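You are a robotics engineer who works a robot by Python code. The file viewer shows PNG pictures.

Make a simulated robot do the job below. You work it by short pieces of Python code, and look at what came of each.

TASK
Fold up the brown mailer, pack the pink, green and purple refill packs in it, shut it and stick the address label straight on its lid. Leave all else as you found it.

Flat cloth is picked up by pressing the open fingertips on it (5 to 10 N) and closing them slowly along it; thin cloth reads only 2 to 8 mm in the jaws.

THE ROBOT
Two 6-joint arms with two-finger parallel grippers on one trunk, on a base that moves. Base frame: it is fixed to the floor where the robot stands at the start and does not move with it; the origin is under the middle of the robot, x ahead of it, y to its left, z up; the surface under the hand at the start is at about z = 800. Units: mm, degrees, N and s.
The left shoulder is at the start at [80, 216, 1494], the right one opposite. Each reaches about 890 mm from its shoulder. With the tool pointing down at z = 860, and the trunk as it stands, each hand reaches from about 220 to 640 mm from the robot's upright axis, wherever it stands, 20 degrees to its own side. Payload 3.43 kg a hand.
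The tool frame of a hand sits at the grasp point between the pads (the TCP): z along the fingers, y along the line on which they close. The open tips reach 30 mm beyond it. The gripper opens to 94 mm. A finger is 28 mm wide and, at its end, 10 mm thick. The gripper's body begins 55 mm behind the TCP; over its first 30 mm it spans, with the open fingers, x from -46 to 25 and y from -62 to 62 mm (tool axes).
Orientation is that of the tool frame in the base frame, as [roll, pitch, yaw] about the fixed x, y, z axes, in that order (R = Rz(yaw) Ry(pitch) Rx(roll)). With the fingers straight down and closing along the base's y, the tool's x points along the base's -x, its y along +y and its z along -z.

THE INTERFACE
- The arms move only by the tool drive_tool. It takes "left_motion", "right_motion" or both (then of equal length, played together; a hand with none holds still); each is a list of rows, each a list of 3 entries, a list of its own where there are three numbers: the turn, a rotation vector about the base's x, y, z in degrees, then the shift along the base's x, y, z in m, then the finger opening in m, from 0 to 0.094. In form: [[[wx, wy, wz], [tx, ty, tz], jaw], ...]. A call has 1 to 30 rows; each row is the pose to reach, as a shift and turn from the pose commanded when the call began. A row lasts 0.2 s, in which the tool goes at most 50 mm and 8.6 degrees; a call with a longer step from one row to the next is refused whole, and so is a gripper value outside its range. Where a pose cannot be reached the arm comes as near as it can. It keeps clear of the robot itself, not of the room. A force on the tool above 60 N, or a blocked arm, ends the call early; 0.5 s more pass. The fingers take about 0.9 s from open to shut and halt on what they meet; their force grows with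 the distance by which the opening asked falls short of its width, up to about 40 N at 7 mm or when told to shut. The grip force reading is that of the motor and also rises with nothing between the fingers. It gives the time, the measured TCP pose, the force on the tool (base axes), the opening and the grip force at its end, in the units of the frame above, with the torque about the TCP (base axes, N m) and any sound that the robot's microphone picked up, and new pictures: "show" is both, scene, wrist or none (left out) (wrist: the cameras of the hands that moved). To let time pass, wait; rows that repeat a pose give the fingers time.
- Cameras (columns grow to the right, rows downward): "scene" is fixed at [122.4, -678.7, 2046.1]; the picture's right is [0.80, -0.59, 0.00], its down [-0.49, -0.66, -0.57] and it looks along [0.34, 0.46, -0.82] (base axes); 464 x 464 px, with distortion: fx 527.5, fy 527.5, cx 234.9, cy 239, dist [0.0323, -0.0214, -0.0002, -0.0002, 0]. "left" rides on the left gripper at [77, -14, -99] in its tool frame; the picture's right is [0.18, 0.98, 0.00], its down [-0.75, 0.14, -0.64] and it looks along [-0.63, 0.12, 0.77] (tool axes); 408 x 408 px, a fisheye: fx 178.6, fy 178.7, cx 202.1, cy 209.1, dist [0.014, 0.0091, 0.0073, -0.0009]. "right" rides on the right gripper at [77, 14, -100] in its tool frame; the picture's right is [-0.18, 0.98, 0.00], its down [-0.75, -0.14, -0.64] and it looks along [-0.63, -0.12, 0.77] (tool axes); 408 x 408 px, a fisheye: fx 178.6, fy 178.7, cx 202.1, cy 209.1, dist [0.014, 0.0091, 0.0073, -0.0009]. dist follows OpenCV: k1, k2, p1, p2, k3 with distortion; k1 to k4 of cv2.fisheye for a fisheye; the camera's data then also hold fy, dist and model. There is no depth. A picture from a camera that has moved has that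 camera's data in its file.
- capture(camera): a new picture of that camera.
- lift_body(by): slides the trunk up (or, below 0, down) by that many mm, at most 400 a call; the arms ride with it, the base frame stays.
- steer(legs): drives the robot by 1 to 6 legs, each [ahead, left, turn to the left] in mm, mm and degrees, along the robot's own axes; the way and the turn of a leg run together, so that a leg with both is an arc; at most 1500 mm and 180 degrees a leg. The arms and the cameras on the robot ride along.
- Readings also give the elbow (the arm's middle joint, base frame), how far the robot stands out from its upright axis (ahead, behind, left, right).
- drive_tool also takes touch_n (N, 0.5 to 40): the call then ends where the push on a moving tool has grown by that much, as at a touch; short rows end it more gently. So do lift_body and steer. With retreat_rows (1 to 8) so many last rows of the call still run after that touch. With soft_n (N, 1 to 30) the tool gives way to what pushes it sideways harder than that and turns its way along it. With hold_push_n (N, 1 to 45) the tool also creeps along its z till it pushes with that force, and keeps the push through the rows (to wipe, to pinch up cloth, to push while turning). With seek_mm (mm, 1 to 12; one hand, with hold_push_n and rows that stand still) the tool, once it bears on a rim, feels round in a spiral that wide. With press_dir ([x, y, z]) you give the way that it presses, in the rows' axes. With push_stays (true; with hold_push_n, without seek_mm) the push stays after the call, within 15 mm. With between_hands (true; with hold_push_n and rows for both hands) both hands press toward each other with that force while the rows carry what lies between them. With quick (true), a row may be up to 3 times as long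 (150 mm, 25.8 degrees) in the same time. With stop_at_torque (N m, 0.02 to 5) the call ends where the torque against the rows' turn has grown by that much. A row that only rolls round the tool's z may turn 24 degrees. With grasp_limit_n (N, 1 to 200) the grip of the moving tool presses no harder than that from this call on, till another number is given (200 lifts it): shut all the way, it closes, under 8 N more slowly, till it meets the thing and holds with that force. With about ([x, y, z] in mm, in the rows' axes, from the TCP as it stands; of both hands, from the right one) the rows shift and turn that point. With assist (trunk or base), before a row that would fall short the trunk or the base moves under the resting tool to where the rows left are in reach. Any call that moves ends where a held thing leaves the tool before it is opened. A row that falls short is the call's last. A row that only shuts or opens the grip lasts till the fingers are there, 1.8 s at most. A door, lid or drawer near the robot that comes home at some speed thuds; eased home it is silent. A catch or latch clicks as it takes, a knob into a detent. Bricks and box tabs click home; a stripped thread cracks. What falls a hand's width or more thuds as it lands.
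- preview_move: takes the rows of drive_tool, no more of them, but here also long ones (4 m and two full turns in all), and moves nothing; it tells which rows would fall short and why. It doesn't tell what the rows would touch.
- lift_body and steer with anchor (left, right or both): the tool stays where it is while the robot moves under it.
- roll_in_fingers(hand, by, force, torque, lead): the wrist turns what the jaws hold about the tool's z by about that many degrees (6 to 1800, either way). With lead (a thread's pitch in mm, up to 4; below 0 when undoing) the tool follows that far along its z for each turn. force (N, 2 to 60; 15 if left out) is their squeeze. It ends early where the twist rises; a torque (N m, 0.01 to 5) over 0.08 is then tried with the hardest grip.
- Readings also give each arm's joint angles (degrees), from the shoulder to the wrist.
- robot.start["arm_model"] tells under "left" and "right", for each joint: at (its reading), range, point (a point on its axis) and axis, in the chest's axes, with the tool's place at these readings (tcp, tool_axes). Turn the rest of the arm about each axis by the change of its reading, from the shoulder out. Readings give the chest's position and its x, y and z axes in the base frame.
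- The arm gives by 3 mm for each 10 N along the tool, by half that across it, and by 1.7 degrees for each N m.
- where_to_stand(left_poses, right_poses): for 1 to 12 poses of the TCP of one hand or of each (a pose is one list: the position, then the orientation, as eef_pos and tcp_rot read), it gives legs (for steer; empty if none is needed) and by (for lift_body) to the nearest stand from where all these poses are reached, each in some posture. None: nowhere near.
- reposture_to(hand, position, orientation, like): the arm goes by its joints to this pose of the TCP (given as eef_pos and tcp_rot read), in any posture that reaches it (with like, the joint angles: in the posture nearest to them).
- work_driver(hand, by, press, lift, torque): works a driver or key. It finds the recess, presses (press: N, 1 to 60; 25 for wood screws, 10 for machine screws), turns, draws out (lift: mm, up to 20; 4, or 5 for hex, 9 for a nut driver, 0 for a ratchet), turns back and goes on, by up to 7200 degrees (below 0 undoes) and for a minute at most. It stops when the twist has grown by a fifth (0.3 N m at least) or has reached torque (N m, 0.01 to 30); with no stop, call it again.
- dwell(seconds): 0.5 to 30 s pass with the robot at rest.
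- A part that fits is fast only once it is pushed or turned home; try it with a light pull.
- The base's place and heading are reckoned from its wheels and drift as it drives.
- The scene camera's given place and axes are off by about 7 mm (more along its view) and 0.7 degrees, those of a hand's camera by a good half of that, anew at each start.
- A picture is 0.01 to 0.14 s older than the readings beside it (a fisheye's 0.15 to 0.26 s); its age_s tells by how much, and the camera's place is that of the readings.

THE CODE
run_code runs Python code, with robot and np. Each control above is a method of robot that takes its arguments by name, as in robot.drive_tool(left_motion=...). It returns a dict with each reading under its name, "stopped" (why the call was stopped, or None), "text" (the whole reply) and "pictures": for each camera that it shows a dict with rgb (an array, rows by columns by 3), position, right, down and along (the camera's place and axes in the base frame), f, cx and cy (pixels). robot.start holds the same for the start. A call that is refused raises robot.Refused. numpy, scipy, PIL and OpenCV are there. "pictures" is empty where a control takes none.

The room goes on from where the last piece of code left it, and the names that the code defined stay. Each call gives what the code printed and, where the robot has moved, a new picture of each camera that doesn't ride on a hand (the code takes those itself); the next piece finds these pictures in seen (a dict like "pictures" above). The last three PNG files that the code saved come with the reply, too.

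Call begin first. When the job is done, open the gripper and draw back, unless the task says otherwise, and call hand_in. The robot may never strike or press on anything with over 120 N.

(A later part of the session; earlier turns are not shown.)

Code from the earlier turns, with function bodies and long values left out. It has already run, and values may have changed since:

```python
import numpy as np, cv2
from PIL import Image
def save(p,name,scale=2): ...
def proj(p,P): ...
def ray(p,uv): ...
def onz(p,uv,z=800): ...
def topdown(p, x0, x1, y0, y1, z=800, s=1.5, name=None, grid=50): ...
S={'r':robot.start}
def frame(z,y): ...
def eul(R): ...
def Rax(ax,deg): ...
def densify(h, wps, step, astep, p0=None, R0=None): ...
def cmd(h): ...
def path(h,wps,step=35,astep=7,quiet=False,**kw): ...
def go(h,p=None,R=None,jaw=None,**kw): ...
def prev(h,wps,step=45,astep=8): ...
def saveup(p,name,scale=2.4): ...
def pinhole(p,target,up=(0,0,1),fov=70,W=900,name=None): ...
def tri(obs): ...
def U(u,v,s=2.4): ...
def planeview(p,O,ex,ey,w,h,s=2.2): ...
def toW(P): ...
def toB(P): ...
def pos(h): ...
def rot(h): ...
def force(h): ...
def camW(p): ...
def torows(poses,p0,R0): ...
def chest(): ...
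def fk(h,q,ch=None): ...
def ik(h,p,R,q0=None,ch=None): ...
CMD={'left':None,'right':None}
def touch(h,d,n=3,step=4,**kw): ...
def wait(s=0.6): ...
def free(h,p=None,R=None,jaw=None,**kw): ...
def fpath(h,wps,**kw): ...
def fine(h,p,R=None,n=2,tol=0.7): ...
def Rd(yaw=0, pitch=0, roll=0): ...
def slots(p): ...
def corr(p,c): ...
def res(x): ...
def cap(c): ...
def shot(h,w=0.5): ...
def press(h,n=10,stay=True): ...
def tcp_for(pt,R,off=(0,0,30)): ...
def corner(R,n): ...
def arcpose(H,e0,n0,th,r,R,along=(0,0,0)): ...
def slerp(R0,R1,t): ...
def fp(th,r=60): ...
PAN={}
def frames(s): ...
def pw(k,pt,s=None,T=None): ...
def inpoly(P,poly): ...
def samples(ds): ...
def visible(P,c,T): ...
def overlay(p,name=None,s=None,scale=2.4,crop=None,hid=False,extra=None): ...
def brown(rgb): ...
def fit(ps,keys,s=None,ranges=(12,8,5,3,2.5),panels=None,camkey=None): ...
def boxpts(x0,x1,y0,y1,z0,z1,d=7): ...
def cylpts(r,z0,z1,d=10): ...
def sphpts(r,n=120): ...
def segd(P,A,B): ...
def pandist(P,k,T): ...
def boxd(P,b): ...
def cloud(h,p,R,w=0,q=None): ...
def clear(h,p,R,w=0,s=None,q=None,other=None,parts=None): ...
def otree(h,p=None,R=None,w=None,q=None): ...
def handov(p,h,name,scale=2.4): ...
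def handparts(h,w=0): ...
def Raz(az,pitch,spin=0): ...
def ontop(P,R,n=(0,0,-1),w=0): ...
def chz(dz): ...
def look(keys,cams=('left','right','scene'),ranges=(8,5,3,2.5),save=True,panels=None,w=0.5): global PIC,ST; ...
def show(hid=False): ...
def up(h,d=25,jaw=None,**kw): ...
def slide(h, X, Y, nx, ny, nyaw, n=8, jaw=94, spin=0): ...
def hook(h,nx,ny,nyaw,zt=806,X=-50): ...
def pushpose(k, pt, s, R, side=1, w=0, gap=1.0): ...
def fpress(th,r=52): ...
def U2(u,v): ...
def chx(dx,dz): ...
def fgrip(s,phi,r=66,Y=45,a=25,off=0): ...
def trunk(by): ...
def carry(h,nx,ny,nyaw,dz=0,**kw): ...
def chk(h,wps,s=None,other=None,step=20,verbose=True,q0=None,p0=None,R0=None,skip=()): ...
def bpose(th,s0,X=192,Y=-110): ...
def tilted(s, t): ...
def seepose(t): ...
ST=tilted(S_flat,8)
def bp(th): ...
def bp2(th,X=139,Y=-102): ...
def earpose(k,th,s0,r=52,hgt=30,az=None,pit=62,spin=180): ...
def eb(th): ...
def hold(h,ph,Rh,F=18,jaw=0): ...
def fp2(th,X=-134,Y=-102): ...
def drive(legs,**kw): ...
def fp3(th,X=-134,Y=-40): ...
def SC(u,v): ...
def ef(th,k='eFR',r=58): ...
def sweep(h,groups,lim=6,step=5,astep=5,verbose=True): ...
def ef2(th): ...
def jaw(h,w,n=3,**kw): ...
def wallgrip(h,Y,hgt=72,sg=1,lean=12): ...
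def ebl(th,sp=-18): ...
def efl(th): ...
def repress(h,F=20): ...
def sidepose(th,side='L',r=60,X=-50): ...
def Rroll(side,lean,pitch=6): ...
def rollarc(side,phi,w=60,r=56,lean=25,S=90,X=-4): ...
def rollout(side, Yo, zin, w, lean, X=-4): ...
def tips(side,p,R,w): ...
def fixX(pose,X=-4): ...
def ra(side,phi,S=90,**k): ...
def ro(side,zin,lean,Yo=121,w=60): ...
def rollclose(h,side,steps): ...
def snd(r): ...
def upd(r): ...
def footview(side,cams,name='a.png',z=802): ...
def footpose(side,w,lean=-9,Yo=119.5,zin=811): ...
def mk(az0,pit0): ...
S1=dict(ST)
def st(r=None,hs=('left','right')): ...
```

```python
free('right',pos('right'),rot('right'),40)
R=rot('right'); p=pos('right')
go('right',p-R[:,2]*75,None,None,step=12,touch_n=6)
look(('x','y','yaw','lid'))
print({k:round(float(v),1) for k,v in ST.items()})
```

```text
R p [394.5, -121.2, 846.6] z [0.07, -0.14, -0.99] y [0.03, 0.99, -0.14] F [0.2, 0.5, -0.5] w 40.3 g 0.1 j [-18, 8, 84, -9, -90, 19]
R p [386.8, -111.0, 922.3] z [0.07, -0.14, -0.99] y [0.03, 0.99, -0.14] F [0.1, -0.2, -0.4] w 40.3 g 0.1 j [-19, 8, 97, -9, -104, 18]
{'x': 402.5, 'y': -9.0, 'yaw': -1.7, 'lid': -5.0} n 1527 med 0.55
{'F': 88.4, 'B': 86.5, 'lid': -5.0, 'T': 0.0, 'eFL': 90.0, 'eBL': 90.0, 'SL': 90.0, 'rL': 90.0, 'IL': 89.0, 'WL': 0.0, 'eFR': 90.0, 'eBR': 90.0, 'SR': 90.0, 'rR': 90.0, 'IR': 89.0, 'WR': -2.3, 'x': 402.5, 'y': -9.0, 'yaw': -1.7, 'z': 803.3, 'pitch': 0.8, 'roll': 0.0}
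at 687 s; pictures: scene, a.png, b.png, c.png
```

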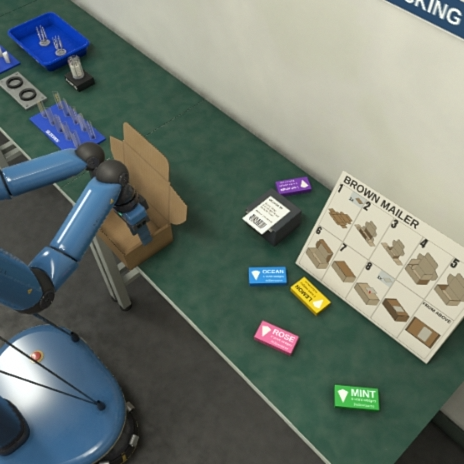

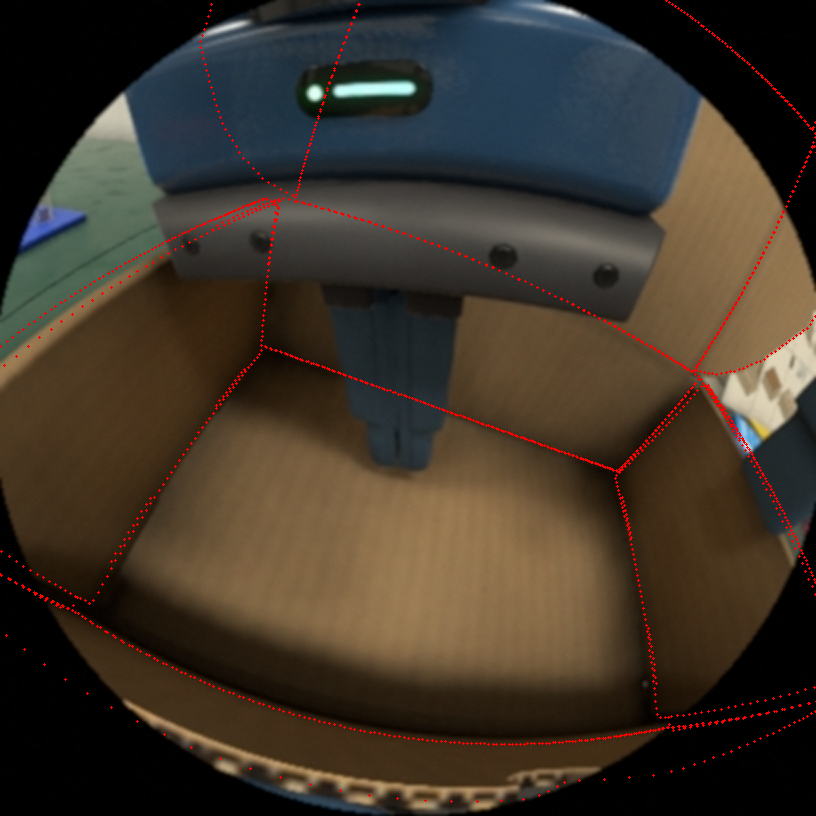

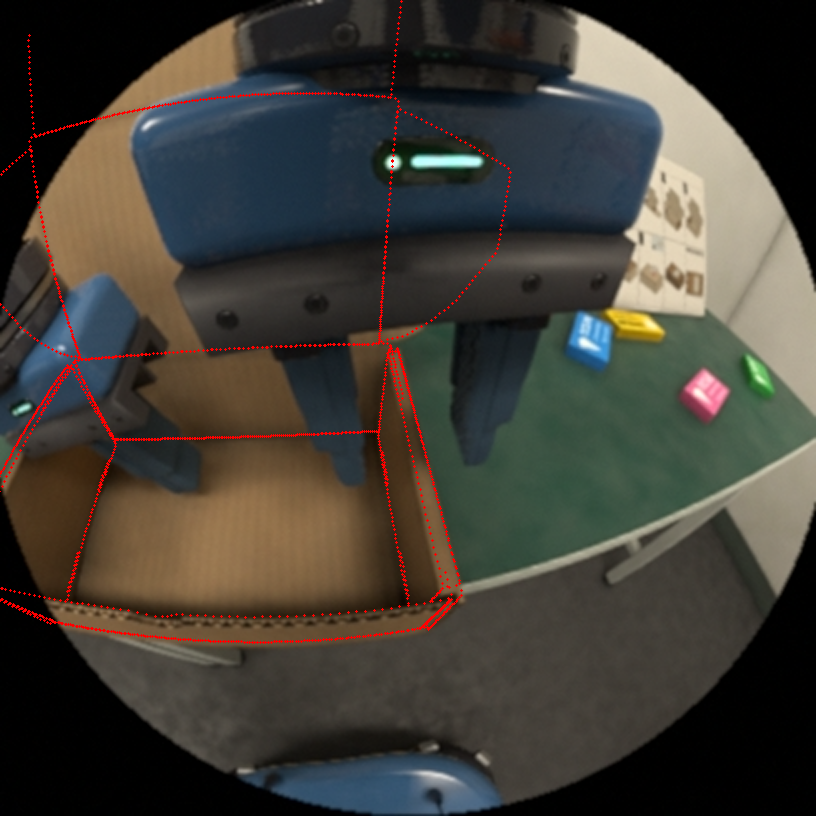

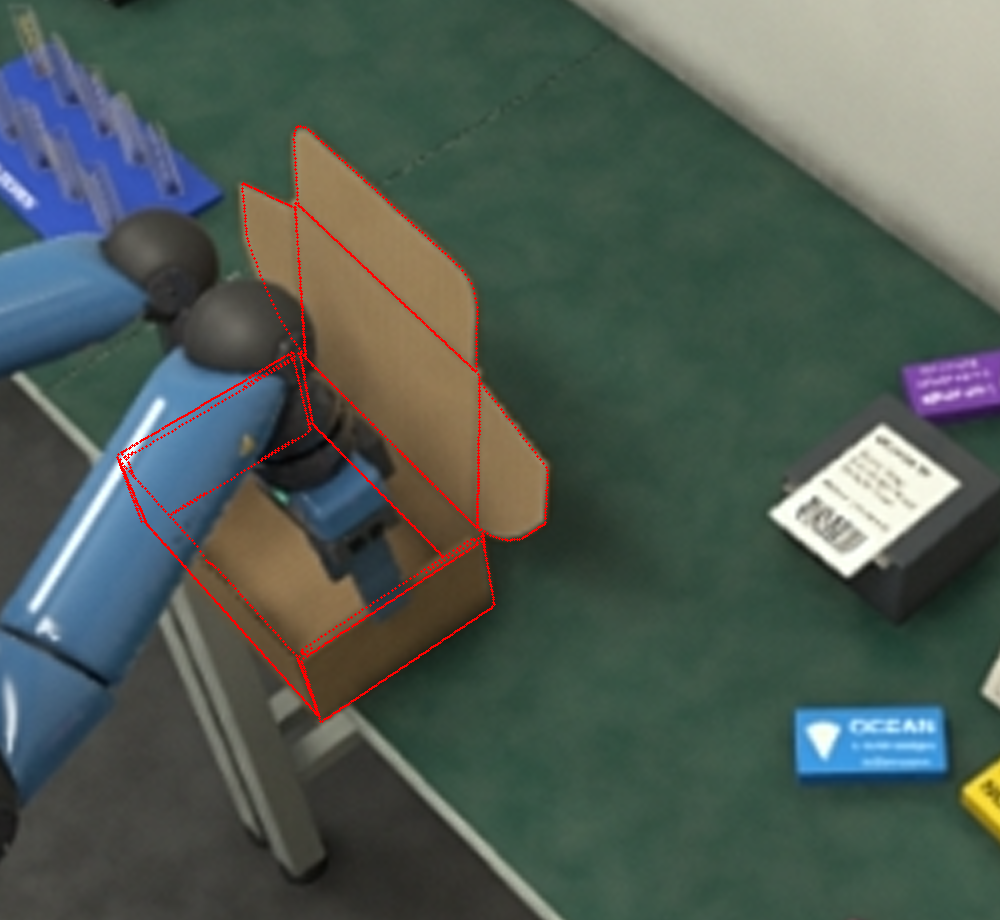

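```python
S1=dict(ST)
free('right',[370,-230,960],Rd(0,6,0),40)
im=np.clip(PIC['left']['rgb'].astype(float)*2.2,0,255).astype(np.uint8)
Image.fromarray(im).resize((1224,1224),Image.BICUBIC).save('a.png')
for w in (40,29,22):
    p,R,_=footpose('L',w); print(w,np.round(p),np.round(R[:,2],2),tips('L',p,R,w),clear('left',p,R,w))
p,R,w=footpose('L',40)
pl,Rl=pos('left'),rot('left')
wp=[(pl-Rl[:,2]*85,Rl,0),(p-R[:,2]*85,R,40),(p,R,40)]
CMD['left']=None
chk('left',wp); print(prev('left',wp))
```

```text
R p [368.3, -230.3, 959.5] z [0.11, -0.0, -0.99] y [-0.01, 1.0, -0.0] F [0.1, -0.0, 0.7] w 40.3 g 0.1 j [2, 2, 112, 0, -108, -2]
40 [400.  97. 844.] [ 0.07  0.15 -0.99] [[91.0, 809.0], [130.0, 815.0]] {'body': ('IL', 17), 'cam': ('F', 38), 'fing': ('SL', 4)}
29 [400. 102. 843.] [ 0.07  0.15 -0.99] [[102.0, 809.0], [130.0, 813.0]] {'body': ('IL', 16), 'cam': ('F', 37), 'fing': ('SL', 4)}
22 [400. 106. 842.] [ 0.07  0.15 -0.99] [[109.0, 809.0], [130.0, 812.0]] {'body': ('IL', 14), 'cam': ('F', 36), 'fing': ('IL', 0)}
left ikerr 0.0 {'body': ('rL', 15), 'cam': ('F', 38), 'fing': ('SL', 4), 'arm': ('T', 70)} qmin [-23, 9, 80, -10, -105, 15] qmax [-15, 11, 97, 14, -80, 19]
every row is in reach
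at 688 s; pictures: scene, a.png
```

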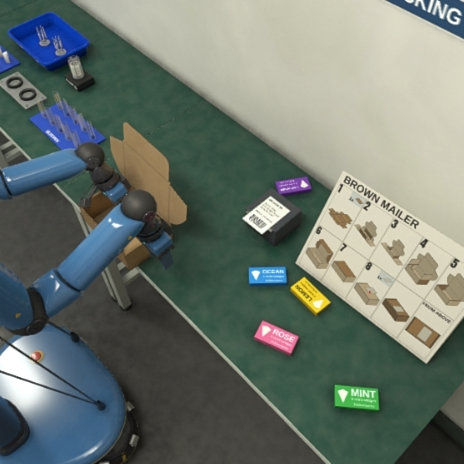

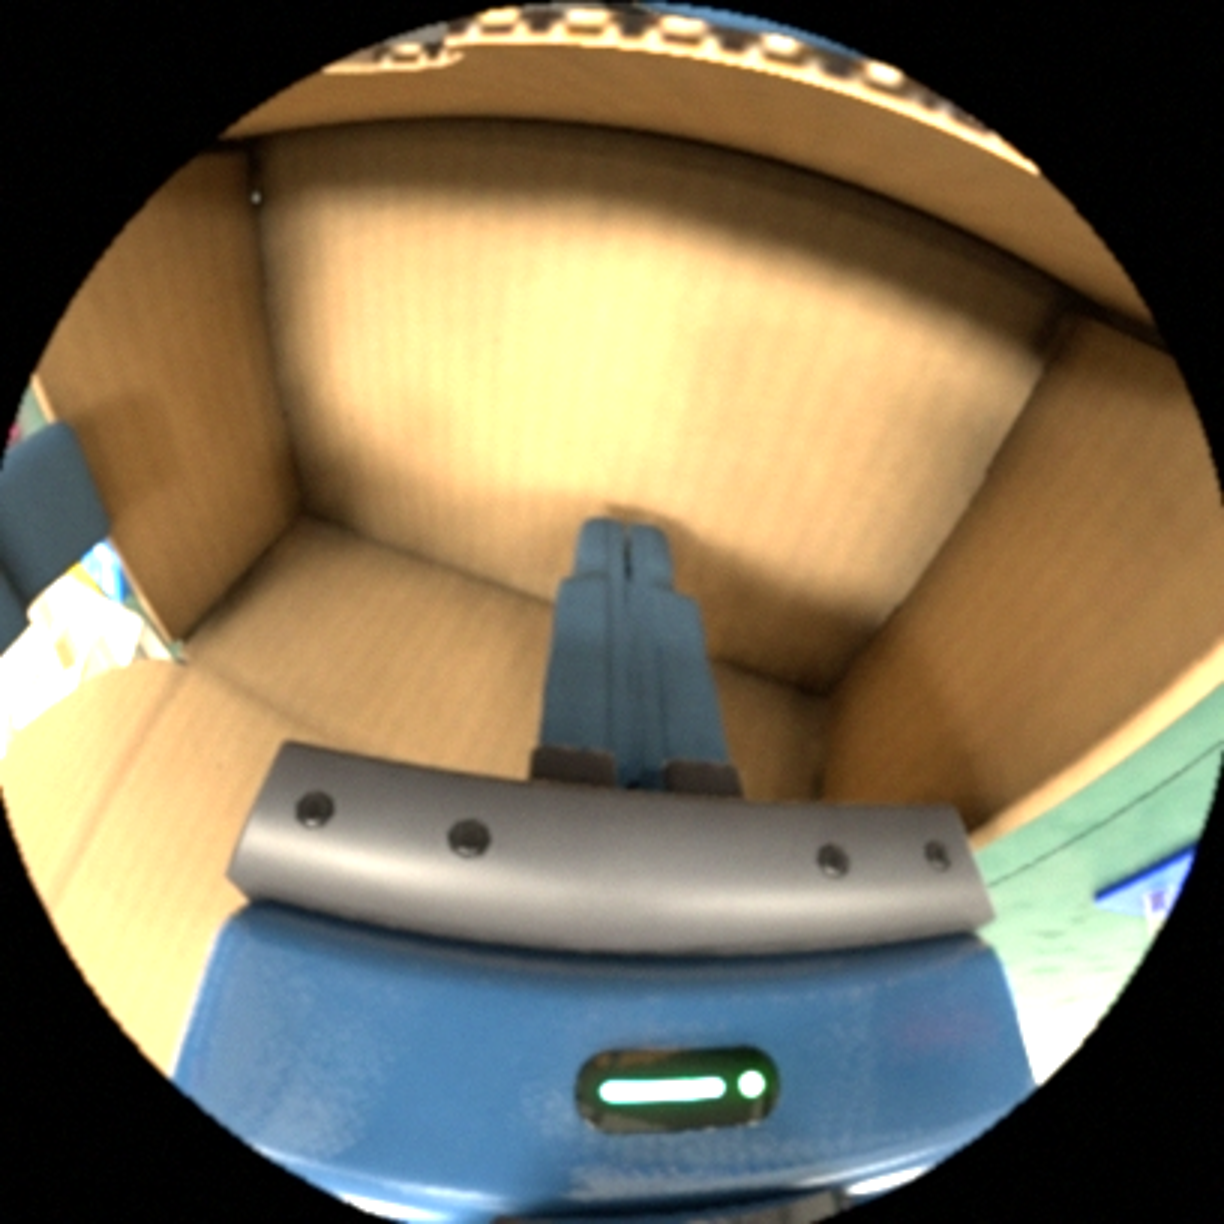

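```python
p,R,w=footpose('L',40)
r=path('left',[(pl-Rl[:,2]*85,Rl,0),(p-R[:,2]*85,R,46)],step=20)
r=path('left',[(p,R,46)],step=6,touch_n=5)
if not r['stopped']:
    for w in (34,29,25,22):
        p,R,w=footpose('L',w)
        r=path('left',[(p,R,w)]*4,step=4,astep=2.5,touch_n=10)
        print(w,tips('L',pos('left'),rot('left'),S['r']['left_opening'] if 'left_opening' in S['r'] else w))
        if r['stopped'] or 'heard' in r['text']: break
print(r['text'])
```

```text
L p [393.6, 83.1, 928.1] z [0.07, 0.16, -0.98] y [0.03, 0.99, 0.16] F [-0.4, -0.7, 0.4] w 46.0 g 0.0 j [-23, 11, 95, -10, -105, 18]
L p [398.3, 96.9, 844.7] z [0.07, 0.16, -0.98] y [0.03, 0.99, 0.16] F [-0.2, -0.1, 0.1] w 46.0 g 0.1 j [-21, 10, 81, -10, -90, 19]
L p [398.9, 99.3, 843.3] z [0.07, 0.16, -0.99] y [0.03, 0.99, 0.16] F [0.4, -0.2, -0.2] w 34.2 g 0.4 j [-20, 10, 81, -10, -90, 18]
34 [[96.0, 809.0], [130.0, 814.0]]
SOUND ['heard: click, click']
L p [400.4, 103.1, 843.1] z [0.07, 0.15, -0.99] y [0.03, 0.99, 0.15] F [0.6, 0.6, -1.0] w 29.0 g 0.4 j [-20, 10, 81, -10, -90, 18]
  NOTE: heard: click, click
29 [[102.0, 809.0], [131.0, 813.0]]
clock: 696.1
left_eef_pos: [373.1, 352.1, 843.1]
left_tcp_rot: [171.1, 3.9, -175.0]
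left_contact_force: [0.5, 0.7, -1.0]
left_mean force: [0.05, 0.69, 0.34]
left_wrist_torque: [0.0, -0.01, 0.02]
left_width: 29.0
left_gripper_force: 0.4
left_joint angles: [-20.1, 10.1, 0.0, 80.7, -9.7, -89.9, 18.1]
left_elbow: [51.0, 388.6, 1077.4]
right_eef_pos: [385.5, 18.0, 961.0]
right_tcp_rot: [-179.8, 6.1, -172.5]
right_contact_force: [-0.3, -0.6, 0.4]
right_mean force: [0.02, 0.12, -0.07]
right_wrist_torque: [0.01, -0.03, -0.01]
right_width: 40.3
right_gripper_force: 0.0
right_joint angles: [1.9, 2.3, 0.0, 111.9, 0.0, -108.1, -2.1]
right_elbow: [58.9, -11.1, 1067.5]
left joints allow a turn about the tool's z of: [190.0, -150.0]
trunk travel left (down, up): [-759.0, 81.0]
robot x, y, heading: [-97.9, 190.6, 7.1]
stands out: [529.0, 382.0, 341.0, 341.0]
chest position: [-97.9, 188.4, 1427.2]
chest axes: [[0.9919, 0.1271, -0.0002], [-0.1271, 0.9919, 0.0], [0.0002, 0.0, 1.0]]
heard: click, click
stops so far: 1, the hardest at 79 N
at 696 s; pictures: scene
```

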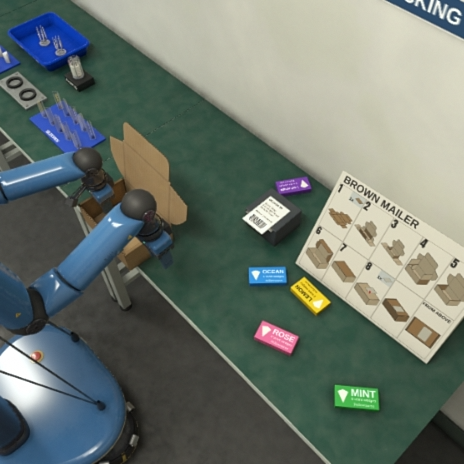

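```python
R=Rax([0,0,1],ST['yaw'])@Rd(0,4,0)
P=pw('base',(-4,112.5)); P[2]=872
free('left',pos('left')+[0,-2,2],rot('left'),38,touch_n=8)
r=go('left',P,R,34,step=8,astep=3,touch_n=8)
r=jaw('left',10,5); st(hs=('left',))
look(('x','y','yaw'),save=False)
r=carry('left',445,-10,0,dz=0.5,touch_n=12)
r=jaw('left',36,3)
up('left',75,touch_n=8)
ST.update(z=801.5,pitch=0)
look(('x','y','yaw','lid','z','pitch'))
print(PAN)
```

```text
L p [398.6, 101.5, 844.0] z [0.07, 0.15, -0.99] y [0.03, 0.99, 0.15] F [0.1, 0.6, 0.3] w 38.0 g 0.1 j [-20, 10, 81, -10, -90, 18]
L p [398.2, 103.2, 872.0] z [0.07, 0.0, -1.0] y [0.03, 1.0, 0.01] F [-0.5, 0.2, 0.0] w 34.0 g 0.0 j [-16, 8, 89, -1, -93, 14]
SOUND ['heard: click, click']
L p [398.6, 103.3, 872.0] z [0.07, 0.0, -1.0] y [0.03, 1.0, 0.01] F [0.3, 0.8, 1.3] w 13.5 g 17.7 j [-16, 8, 88, -1, -93, 14]
  NOTE: heard: click, click
{'x': 400.6, 'y': -11.4, 'yaw': -1.8} n 1748 med 0.51
L p [442.6, 104.5, 872.0] z [0.06, 0.0, -1.0] y [0.01, 1.0, 0.0] F [0.6, -0.4, -0.1] w 13.5 g 17.4 j [-14, 15, 80, -1, -91, 14]
L p [442.7, 104.3, 948.1] z [0.06, 0.0, -1.0] y [0.01, 1.0, 0.0] F [-0.8, 0.5, -0.6] w 36.8 g 0.2 j [-14, 16, 92, -1, -104, 14]
{'x': 446.9, 'y': -7.7, 'yaw': -0.6, 'lid': -5.1, 'z': 797.9, 'pitch': 1.3} n 2236 med 0.47
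{'base': (None, None, None, [(-73.5, -116), (73.5, -116), (73.5, 116), (-73.5, 116)]), 'F': ('base', (-73.5, 0), (-1, 0), [(-73.5, -112), (-73.5, 112), (-150.5, 112), (-150.5, 12), (-142, 0), (-150.5, -12), (-150.5, -112)]), 'B': ('base', (73.5, 0), (1, 0), [(73.5, -112), (73.5, 112), (151.5, 112), (151.5, -112)]), 'lid': ('B', (151.5, 0), (1, 0), [(151.5, -105), (151.5, 105), (295.5, 105), (295.5, -105)]), 'T': ('lid', (295.5, 0), (1, 0), [(295.5, -101), (295.5, 101), (352, 101), (364, 96), (370, 84), (370, -84), (364, -96), (352, -101)]), 'eFL': ('F', (0, 112), (0, 1), [(-76, 112), (-76, 182.5), (-133, 182.5), (-147, 159), (-150, 112)]), 'eBL': ('B', (0, 112), (0, 1), [(76, 112), (76, 182.5), (134, 182.5), (148, 159), (151, 112)]), 'SL': ('base', (0, 116), (0, 1), [(-75, 116), (75, 116), (75, 193.5), (-75, 193.5)]), 'rL': ('SL', (0, 193.5), (0, 1), [(-71, 193.5), (71, 193.5), (71, 200), (-71, 200)]), 'IL': ('rL', (0, 200), (0, 1), [(-71, 200), (71, 200), (68.5, 278), (-68.5, 278)]), 'WL': ('lid', (0, 105), (0, 1), [(153, 105), (157, 121), (166, 136), (180, 151), (215, 174), (266, 174), (290, 105)]), 'eFR': ('F', (0, -112), (0, -1), [(-76, -112), (-76, -182.5), (-133, -182.5), (-147, -159), (-150, -112)]), 'eBR': ('B', (0, -112), (0, -1), [(76, -112), (76, -182.5), (134, -182.5), (148, -159), (151, -112)]), 'SR': ('base', (0, -116), (0, -1), [(-75, -116), (75, -116), (75, -193.5), (-75, -193.5)]), 'rR': ('SR', (0, -193.5), (0, -1), [(-71, -193.5), (71, -193.5), (71, -200), (-71, -200)]), 'IR': ('rR', (0, -200), (0, -1), [(-71, -200), (71, -200), (68.5, -278), (-68.5, -278)]), 'WR': ('lid', (0, -105), (0, -1), [(153, -105), (157, -121), (166, -136), (180, -151), (215, -174), (266, -174), (290, -105)])}
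at 708 s; pictures: scene, a.png, b.png, c.png
```

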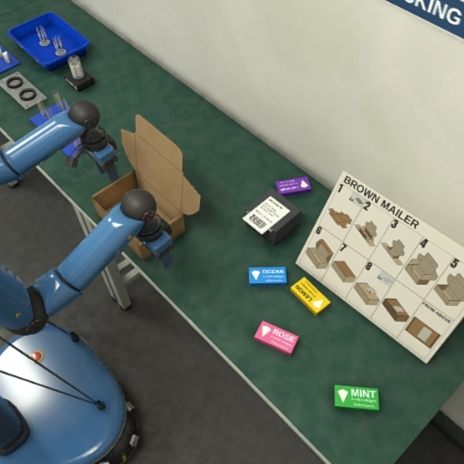

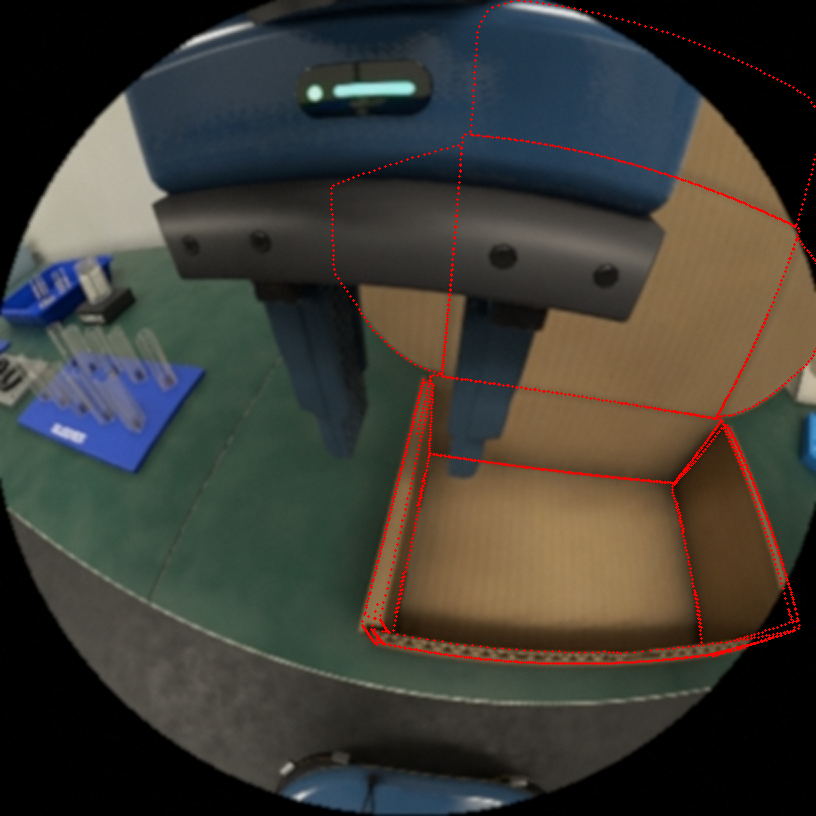

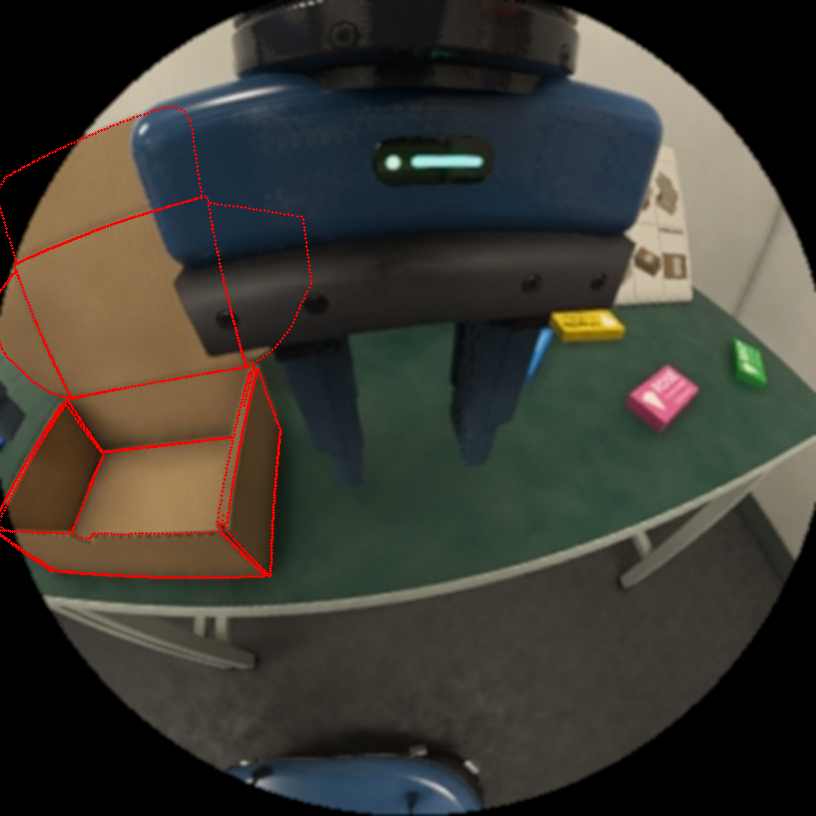

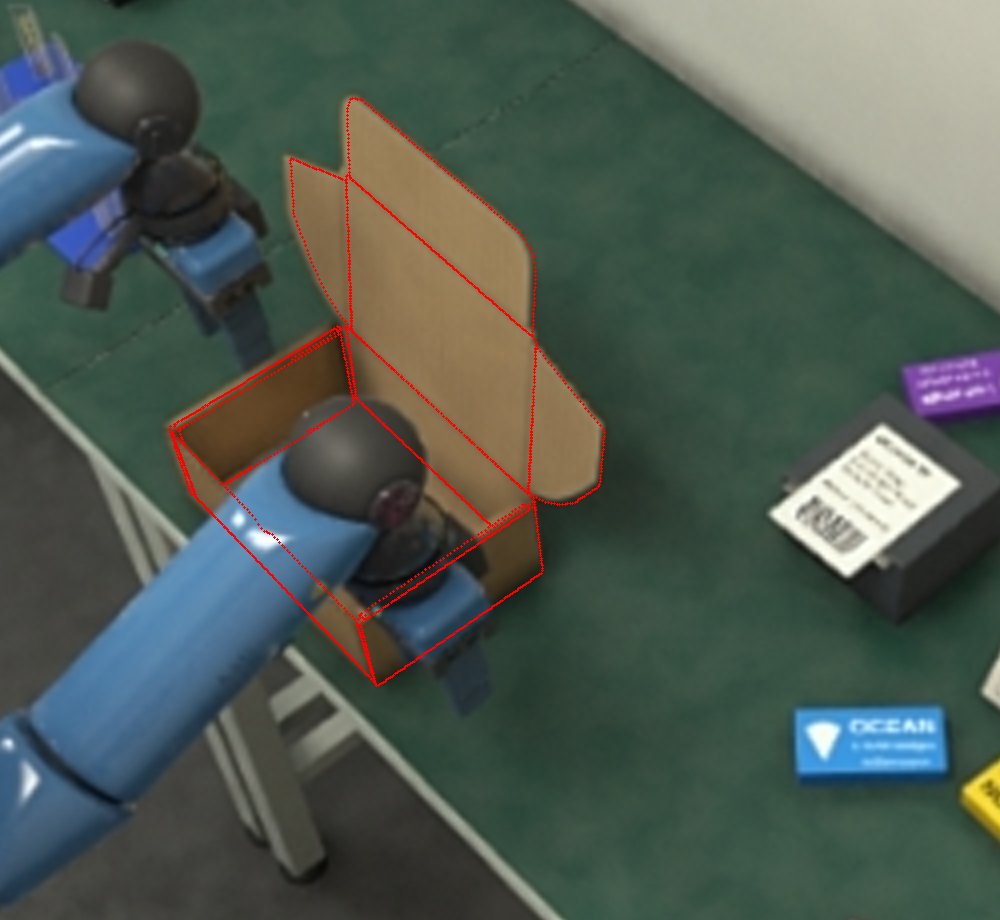

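```python
ST.update(z=801,pitch=0); look(('x','y','yaw'),save=False); S1=dict(ST)
p0=PIC['left']
R=Rax([0,0,1],ST['yaw'])@Rd(0,4,0)
P=pw('base',(-4,112.5)); P[2]=872
r=go('left',P,R,36,step=10,astep=3,touch_n=6)
wait(0.5); p1=cap('left')
for w in (24,18,14,10):
    r=jaw('left',w,3); st(hs=('left',))
wait(0.5); p2=cap('left')
r=jaw('left',36,4); st(hs=('left',))
wait(0.5); p3=cap('left')
ims=[np.clip(p['rgb'][::-1,::-1].astype(float)*2.2,0,255).astype(np.uint8)[130:408,100:330] for p in (p1,p2,p3)]
Image.fromarray(np.hstack(ims)).resize((690*2,278*2),Image.BICUBIC).save('a.png')
```

```text
{'x': 446.3, 'y': -9.0, 'yaw': -0.5} n 2242 med 0.54
L p [441.5, 103.5, 873.1] z [0.07, -0.0, -1.0] y [0.0, 1.0, -0.0] F [1.3, -0.3, 0.4] w 36.8 g 0.0 j [-14, 15, 80, -1, -91, 14]
L p [442.3, 105.5, 872.2] z [0.07, -0.0, -1.0] y [0.0, 1.0, -0.0] F [-1.6, -0.5, -0.3] w 24.5 g 0.1 j [-14, 15, 80, -1, -91, 14]
L p [442.5, 105.4, 871.8] z [0.07, -0.0, -1.0] y [0.0, 1.0, -0.0] F [0.5, 0.0, 0.8] w 18.3 g 0.0 j [-14, 15, 80, -1, -91, 14]
L p [442.3, 104.9, 872.0] z [0.07, -0.0, -1.0] y [0.0, 1.0, -0.0] F [0.4, 1.0, -0.6] w 14.6 g 0.8 j [-14, 15, 80, -1, -91, 14]
L p [442.4, 105.0, 872.0] z [0.07, -0.0, -1.0] y [0.0, 1.0, -0.0] F [0.3, -0.3, -0.2] w 13.5 g 22.1 j [-14, 15, 80, -1, -91, 14]
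L p [442.7, 104.9, 871.7] z [0.07, -0.0, -1.0] y [0.0, 1.0, -0.0] F [-0.3, -0.8, 1.2] w 36.0 g 0.1 j [-14, 15, 80, -1, -91, 14]
at 719 s; pictures: scene, a.png
```

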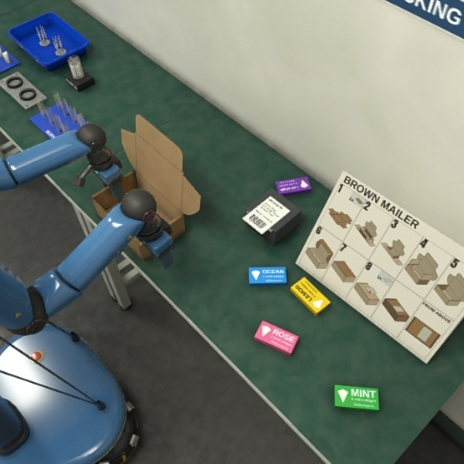

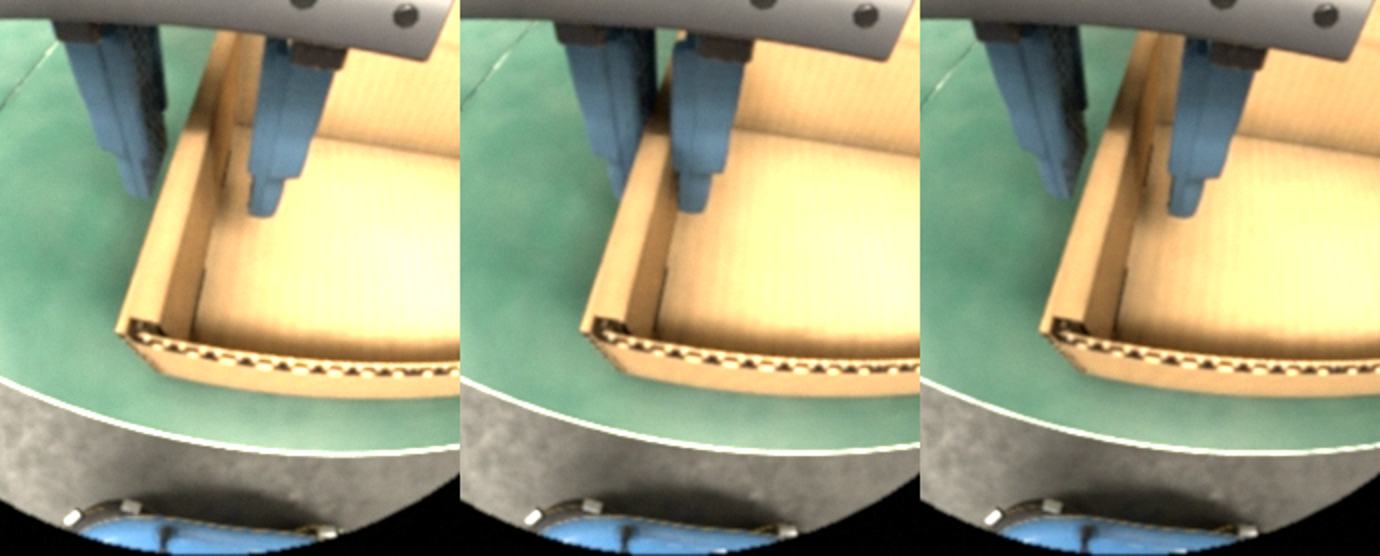

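```python
up('left',80,touch_n=8)
go('left',[400,200,980],Rd(0,12,0),0)
R=Rax([0,0,1],ST['yaw'])@Rd(0,4,0)
P=pw('base',(-4,-112.5)); P[2]=872
free('right',P+[0,0,85],R,38)
r=go('right',P,R,38,step=10,astep=3,touch_n=6)
wait(0.5); p1=cap('right')
for w in (24,18,14,10):
    r=jaw('right',w,3); st(hs=('right',))
wait(0.5); p2=cap('right')
r=jaw('right',36,4); st(hs=('right',))
wait(0.5); p3=cap('right')
ims=[np.clip(p['rgb'][::-1,::-1].astype(float)*2.2,0,255).astype(np.uint8)[130:408,90:320] for p in (p1,p2,p3)]
Image.fromarray(np.hstack(ims)).resize((690*2,278*2),Image.BICUBIC).save('a.png')
```

```text
L p [443.6, 104.5, 952.0] z [0.07, -0.0, -1.0] y [0.0, 1.0, -0.0] F [-0.1, 0.2, 0.2] w 36.0 g 0.0 j [-14, 16, 92, -1, -105, 14]
L p [399.2, 198.9, 980.5] z [0.21, 0.0, -0.98] y [-0.0, 1.0, 0.0] F [-0.1, 0.8, -0.2] w 0.0 g 29.1 j [-3, 4, 113, 0, -105, 2]
R p [440.1, -121.5, 957.0] z [0.07, -0.0, -1.0] y [0.01, 1.0, 0.0] F [0.3, -0.6, 0.2] w 37.7 g 0.1 j [-12, 16, 94, -1, -106, 12]
R p [442.4, -122.4, 872.8] z [0.07, -0.0, -1.0] y [0.01, 1.0, 0.0] F [-0.3, 0.0, 0.2] w 37.7 g 0.0 j [-12, 14, 81, -1, -91, 13]
R p [443.2, -121.4, 872.6] z [0.07, 0.01, -1.0] y [0.01, 1.0, 0.01] F [-0.5, 0.1, 0.1] w 23.3 g 0.2 j [-12, 15, 80, 0, -91, 12]
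R p [443.4, -121.3, 872.2] z [0.07, 0.01, -1.0] y [0.01, 1.0, 0.01] F [0.2, -0.1, 0.3] w 17.6 g 0.0 j [-12, 15, 80, 0, -91, 12]
R p [442.3, -121.0, 872.1] z [0.06, 0.0, -1.0] y [0.01, 1.0, 0.01] F [0.6, -0.2, -0.9] w 14.3 g 0.1 j [-12, 15, 80, -1, -91, 12]
  NOTE: stopped in row 3 (right hand): the held thing left the tool; the commanded pose is now the measured one
R p [442.5, -121.0, 872.5] z [0.06, 0.0, -1.0] y [0.01, 1.0, 0.0] F [-0.4, -0.3, -0.7] w 13.2 g 18.2 j [-12, 15, 80, -1, -91, 12]
R p [442.7, -120.9, 872.2] z [0.06, 0.0, -1.0] y [0.01, 1.0, 0.0] F [-1.0, 0.4, -0.1] w 36.3 g 0.0 j [-12, 15, 80, -1, -91, 12]
at 737 s; pictures: scene, a.png
```

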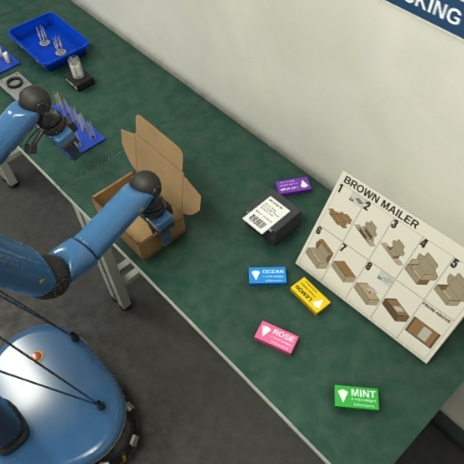

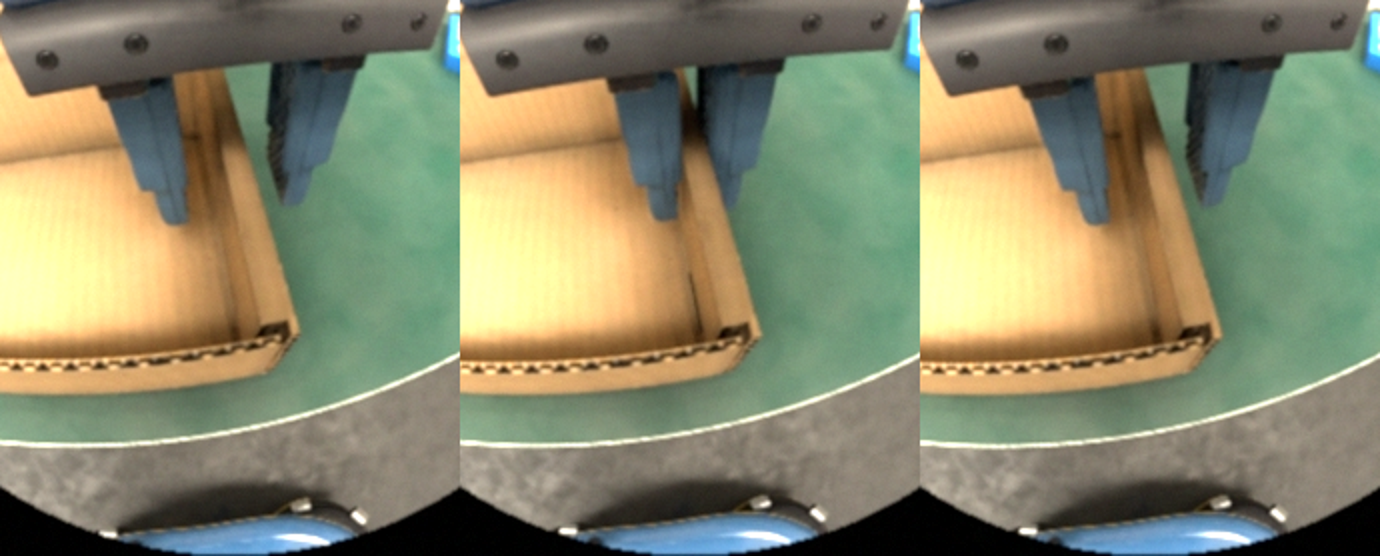

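```python
up('right',85,touch_n=8)
look(('x','y','yaw'),save=False)
views={}
for side,yw,Y in (('R',-70,-60),('L',70,60)):
    R=Rd(yw,0,0); P=pw('base',(-15,Y)); P[2]=845
    print(side,np.round(R[:,0],2),clear('right',P,R,0), clear('right',P+[0,0,90],R,0))
    CMD['right']=None
    wp=[(P+[0,0,90],R,0),(P,R,0)]
    chk('right',wp); print(prev('right',wp))
```

```text
R p [443.3, -121.9, 958.1] z [0.06, 0.0, -1.0] y [0.01, 1.0, 0.0] F [-0.6, 0.7, -0.4] w 36.3 g 0.0 j [-12, 16, 94, -1, -106, 12]
{'x': 448.1, 'y': -8.0, 'yaw': -0.1} n 2101 med 0.66
R [-0.34  0.94  0.  ] {'body': ('F', 22), 'cam': ('F', 57), 'fing': ('base', 14)} {'body': ('lid', 45), 'cam': ('T', 102), 'fing': ('rR', 42)}
right ikerr 0.0 {'body': ('F', 22), 'cam': ('F', 57), 'fing': ('base', 14), 'arm': ('T', 73)} qmin [-18, 16, 71, -1, -106, 21] qmax [-13, 18, 93, 0, -89, 88]
every row is in reach
L [-0.34 -0.94  0.  ] {'body': ('F', 22), 'cam': ('F', 53), 'fing': ('base', 14)} {'body': ('lid', 45), 'cam': ('T', 128), 'fing': ('rL', 42)}
right ikerr 0.0 {'body': ('F', 22), 'cam': ('F', 53), 'fing': ('base', 14), 'arm': ('T', 73)} qmin [-31, 17, 54, 0, -106, -39] qmax [-14, 28, 92, 0, -83, 7]
every row is in reach
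at 741 s; pictures: scene
```

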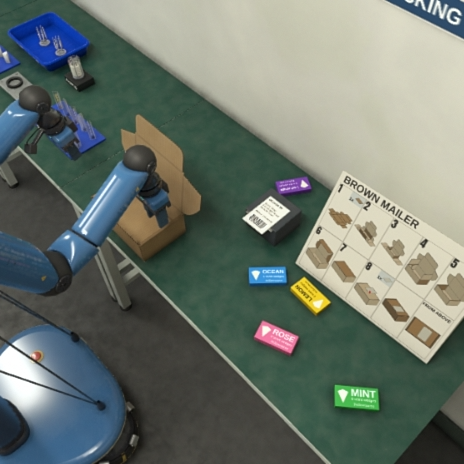

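```python
def capavg(c,n=5):
    ps=[cap(c) for _ in range(n)]; p=dict(ps[-1]); p['rgb']=np.mean([q['rgb'] for q in ps],0).astype(np.float32); return p
outs=[]
free('right',pw('base',(0,-50))+[0,0,140],Rd(0,4,0),0)
for side,sg in (('R',-1),('L',1)):
    R=Rd(0,4,0); P=pw('base',(25,sg*50+(-14 if False else 0))); P[2]=843
    print(clear('right',P,R,0))
    r=go('right',P,R,0,step=12,touch_n=5)
    wait(0.6); views[side]=capavg('right')
def pin2(p,target,up,fov=50,W=900,H=450,gain=2.2):
    c=np.array(p['position']); f=target-c; f/=np.linalg.norm(f); r=np.cross(f,up); r/=np.linalg.norm(r); d=np.cross(f,r)
    k=np.tan(np.radians(fov/2))/(W/2); u,v=np.meshgrid((np.arange(W)-W/2)*k,(np.arange(H)-H/2)*k)
    P=c+200*(f+u[...,None]*r+v[...,None]*d); uv=proj(p,P.reshape(-1,3)).astype(np.float32)
    im=cv2.remap(np.asarray(p['rgb'],np.float32),uv[:,0].reshape(H,W),uv[:,1].reshape(H,W),cv2.INTER_LANCZOS4)
    return np.clip(im*gain,0,255).astype(np.uint8)
Image.fromarray(np.vstack([pin2(views[s],pw('base',(-10,sg*107)),np.array([0,-0.0,1.]),60,1200,500) for s,sg in (('R',-1),('L',1))])).save('a.png')
footview('R',[views['R'],views['L']],'b.png'); footview('L',[views['L'],views['R']],'c.png')
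```

```text
R p [448.3, -57.4, 940.4] z [0.07, 0.0, -1.0] y [0.0, 1.0, 0.0] F [-0.0, -0.1, 0.5] w 0.1 g 28.3 j [-20, 19, 86, -1, -101, 19]
{'body': ('lid', 12), 'cam': ('F', 44), 'fing': ('base', 11)}
R p [472.8, -57.5, 841.2] z [0.07, 0.0, -1.0] y [0.0, 1.0, 0.0] F [0.8, -0.1, 0.9] w 0.1 g 28.2 j [-19, 24, 62, -1, -82, 19]
{'body': ('lid', 12), 'cam': ('F', 44), 'fing': ('base', 11)}
R p [472.1, 41.2, 842.9] z [0.07, 0.0, -1.0] y [0.0, 1.0, 0.0] F [-0.4, -1.8, 0.8] w 0.1 g 28.1 j [-29, 33, 47, -2, -76, 29]
at 752 s; pictures: scene, a.png, b.png, c.png
```

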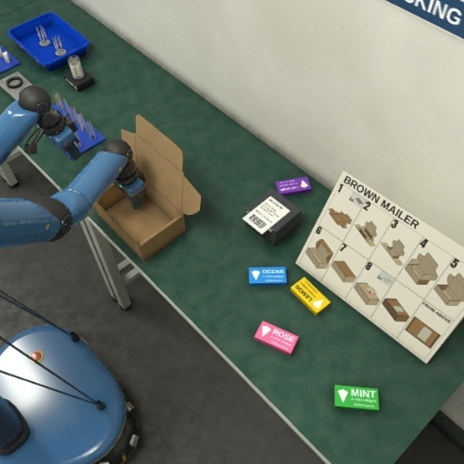

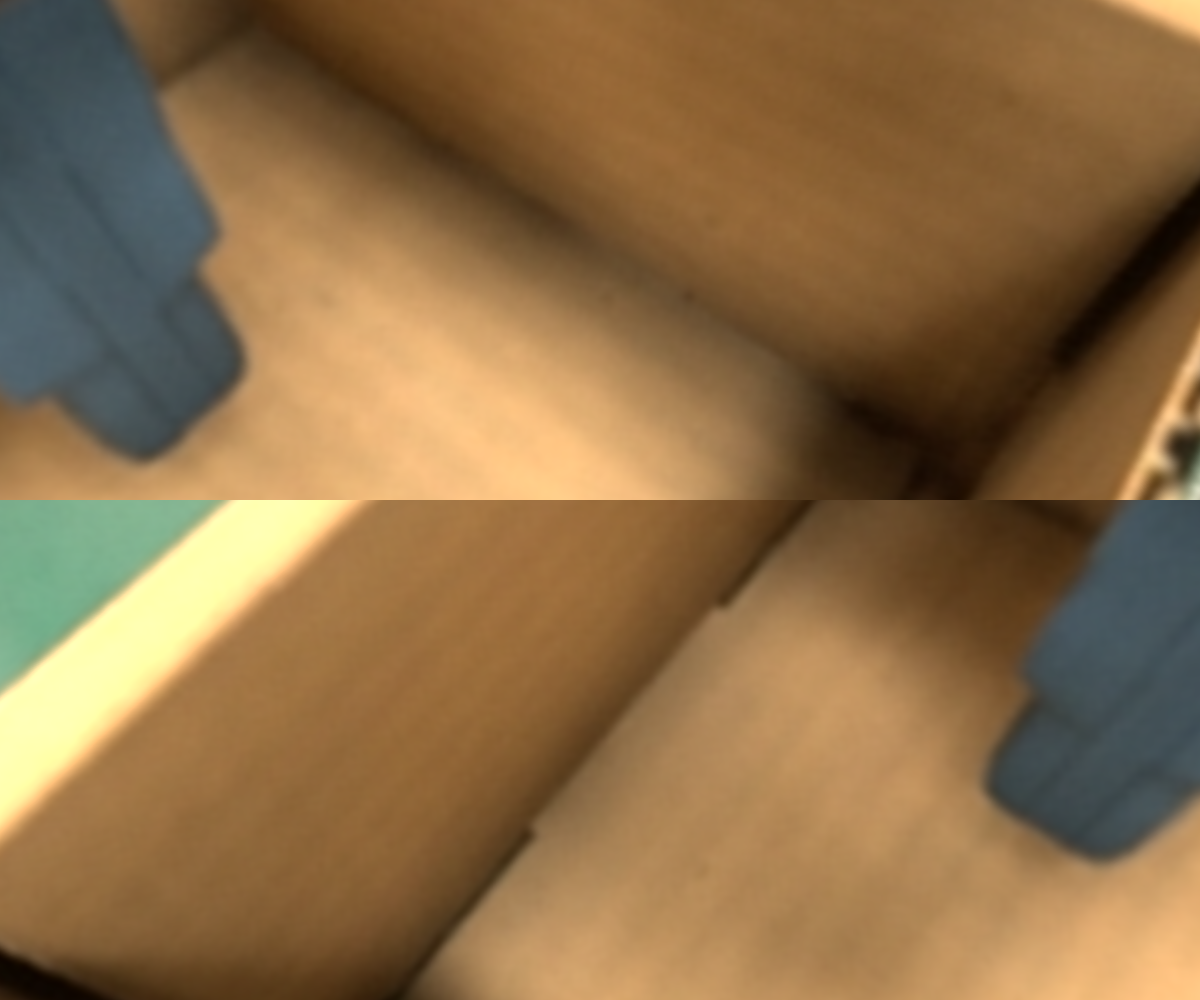

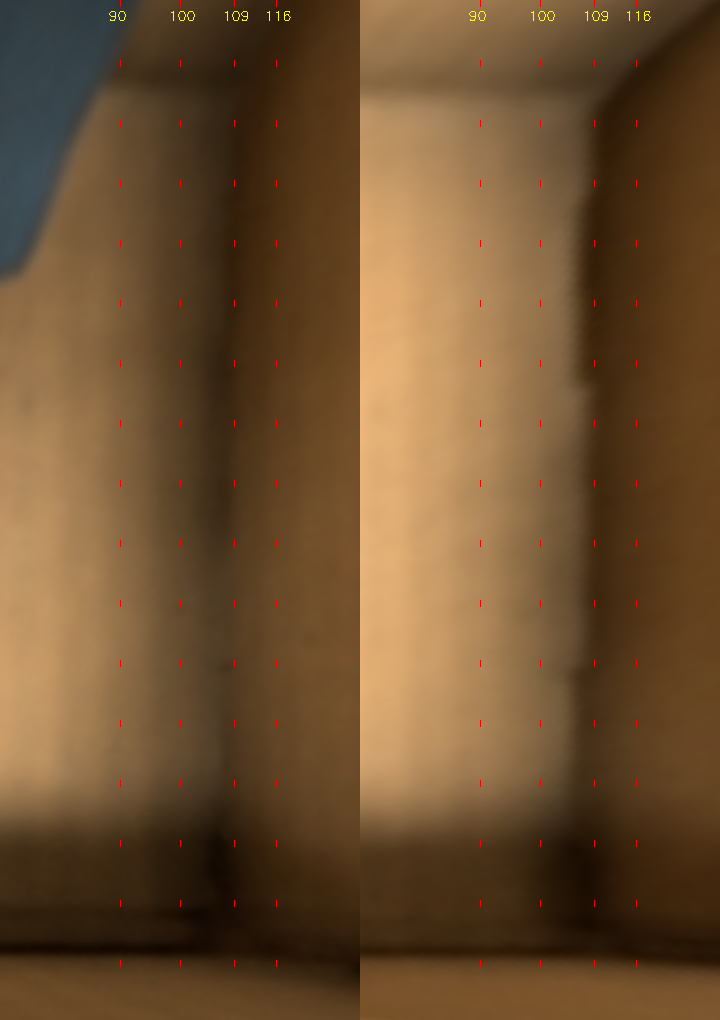

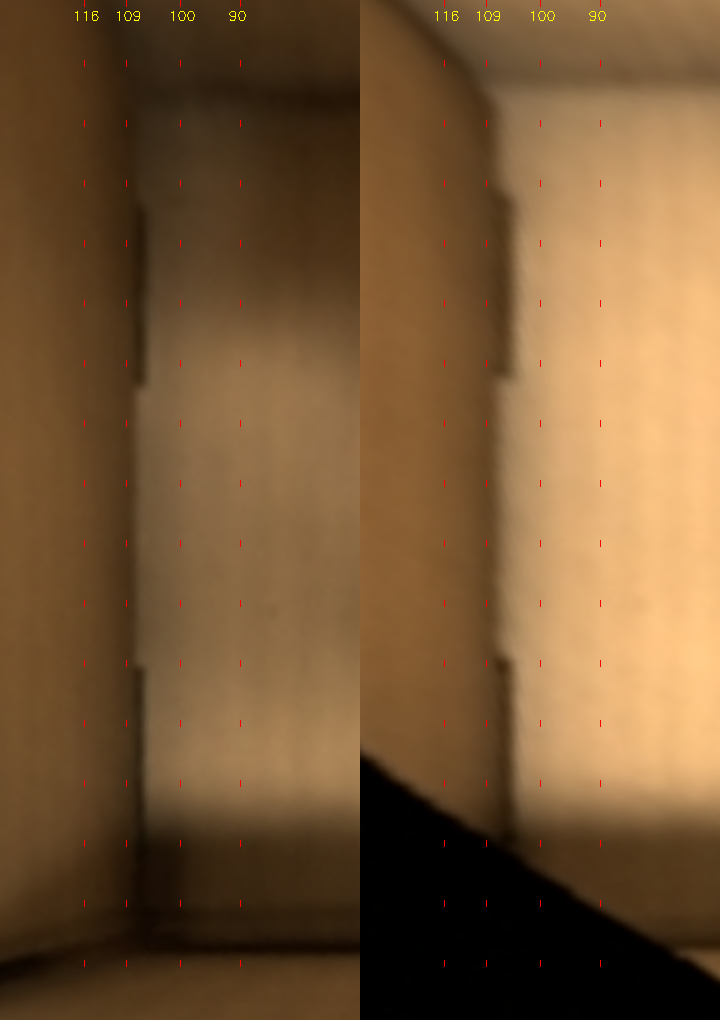

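```python
up('right',100,touch_n=8)
R=Rax([0,0,1],ST['yaw'])@Rd(0,3,0)
P=pw('base',(-2,-112.5)); P[2]=846
go('right',P+[0,0,100],R,38)
r=go('right',P,R,38,step=10,astep=3,touch_n=6)
wait(0.5); p1=capavg('right',3)
r=jaw('right',20,3); st(hs=('right',))
r=jaw('right',0,6); st(hs=('right',)); print(r['text'][-200:])
wait(0.5); p2=capavg('right',3)
r=jaw('right',40,4); st(hs=('right',))
wait(0.5); p3=capavg('right',3)
footview('R',[p1,p2,p3],'a.png')
```

```text
R p [472.8, 41.6, 942.1] z [0.07, 0.0, -1.0] y [0.0, 1.0, 0.0] F [0.4, -0.3, 0.0] w 0.1 g 27.1 j [-29, 30, 69, -2, -96, 29]
R p [446.0, -121.9, 945.2] z [0.05, 0.0, -1.0] y [-0.0, 1.0, 0.0] F [0.7, -0.3, 0.6] w 38.1 g 0.1 j [-12, 17, 90, -1, -105, 12]
R p [446.1, -120.5, 845.9] z [0.05, -0.0, -1.0] y [-0.0, 1.0, -0.0] F [0.1, 1.0, -0.1] w 38.1 g 0.1 j [-12, 16, 73, -1, -87, 12]
R p [447.9, -120.1, 844.9] z [0.05, -0.0, -1.0] y [-0.0, 1.0, -0.0] F [-0.2, -1.1, -0.5] w 20.4 g 0.1 j [-12, 16, 73, -1, -87, 12]
R p [446.6, -120.3, 845.5] z [0.05, -0.0, -1.0] y [0.0, 1.0, -0.0] F [0.1, 0.6, -0.1] w 13.0 g 40.2 j [-12, 16, 73, -1, -87, 12]
stands out: [578.0, 382.0, 341.0, 341.0]
chest position: [-98.1, 186.5, 1427.0]
chest axes: [[0.9919, 0.1271, -0.0003], [-0.1271, 0.9919, 0.0], [0.0003, 0.0, 1.0]]
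stops so far: 1, the hardest at 79 N
R p [446.8, -120.4, 845.2] z [0.05, -0.0, -1.0] y [0.0, 1.0, -0.0] F [-0.6, -0.4, -0.7] w 40.2 g 0.0 j [-12, 16, 73, -1, -87, 12]
at 769 s; pictures: scene, a.png
```

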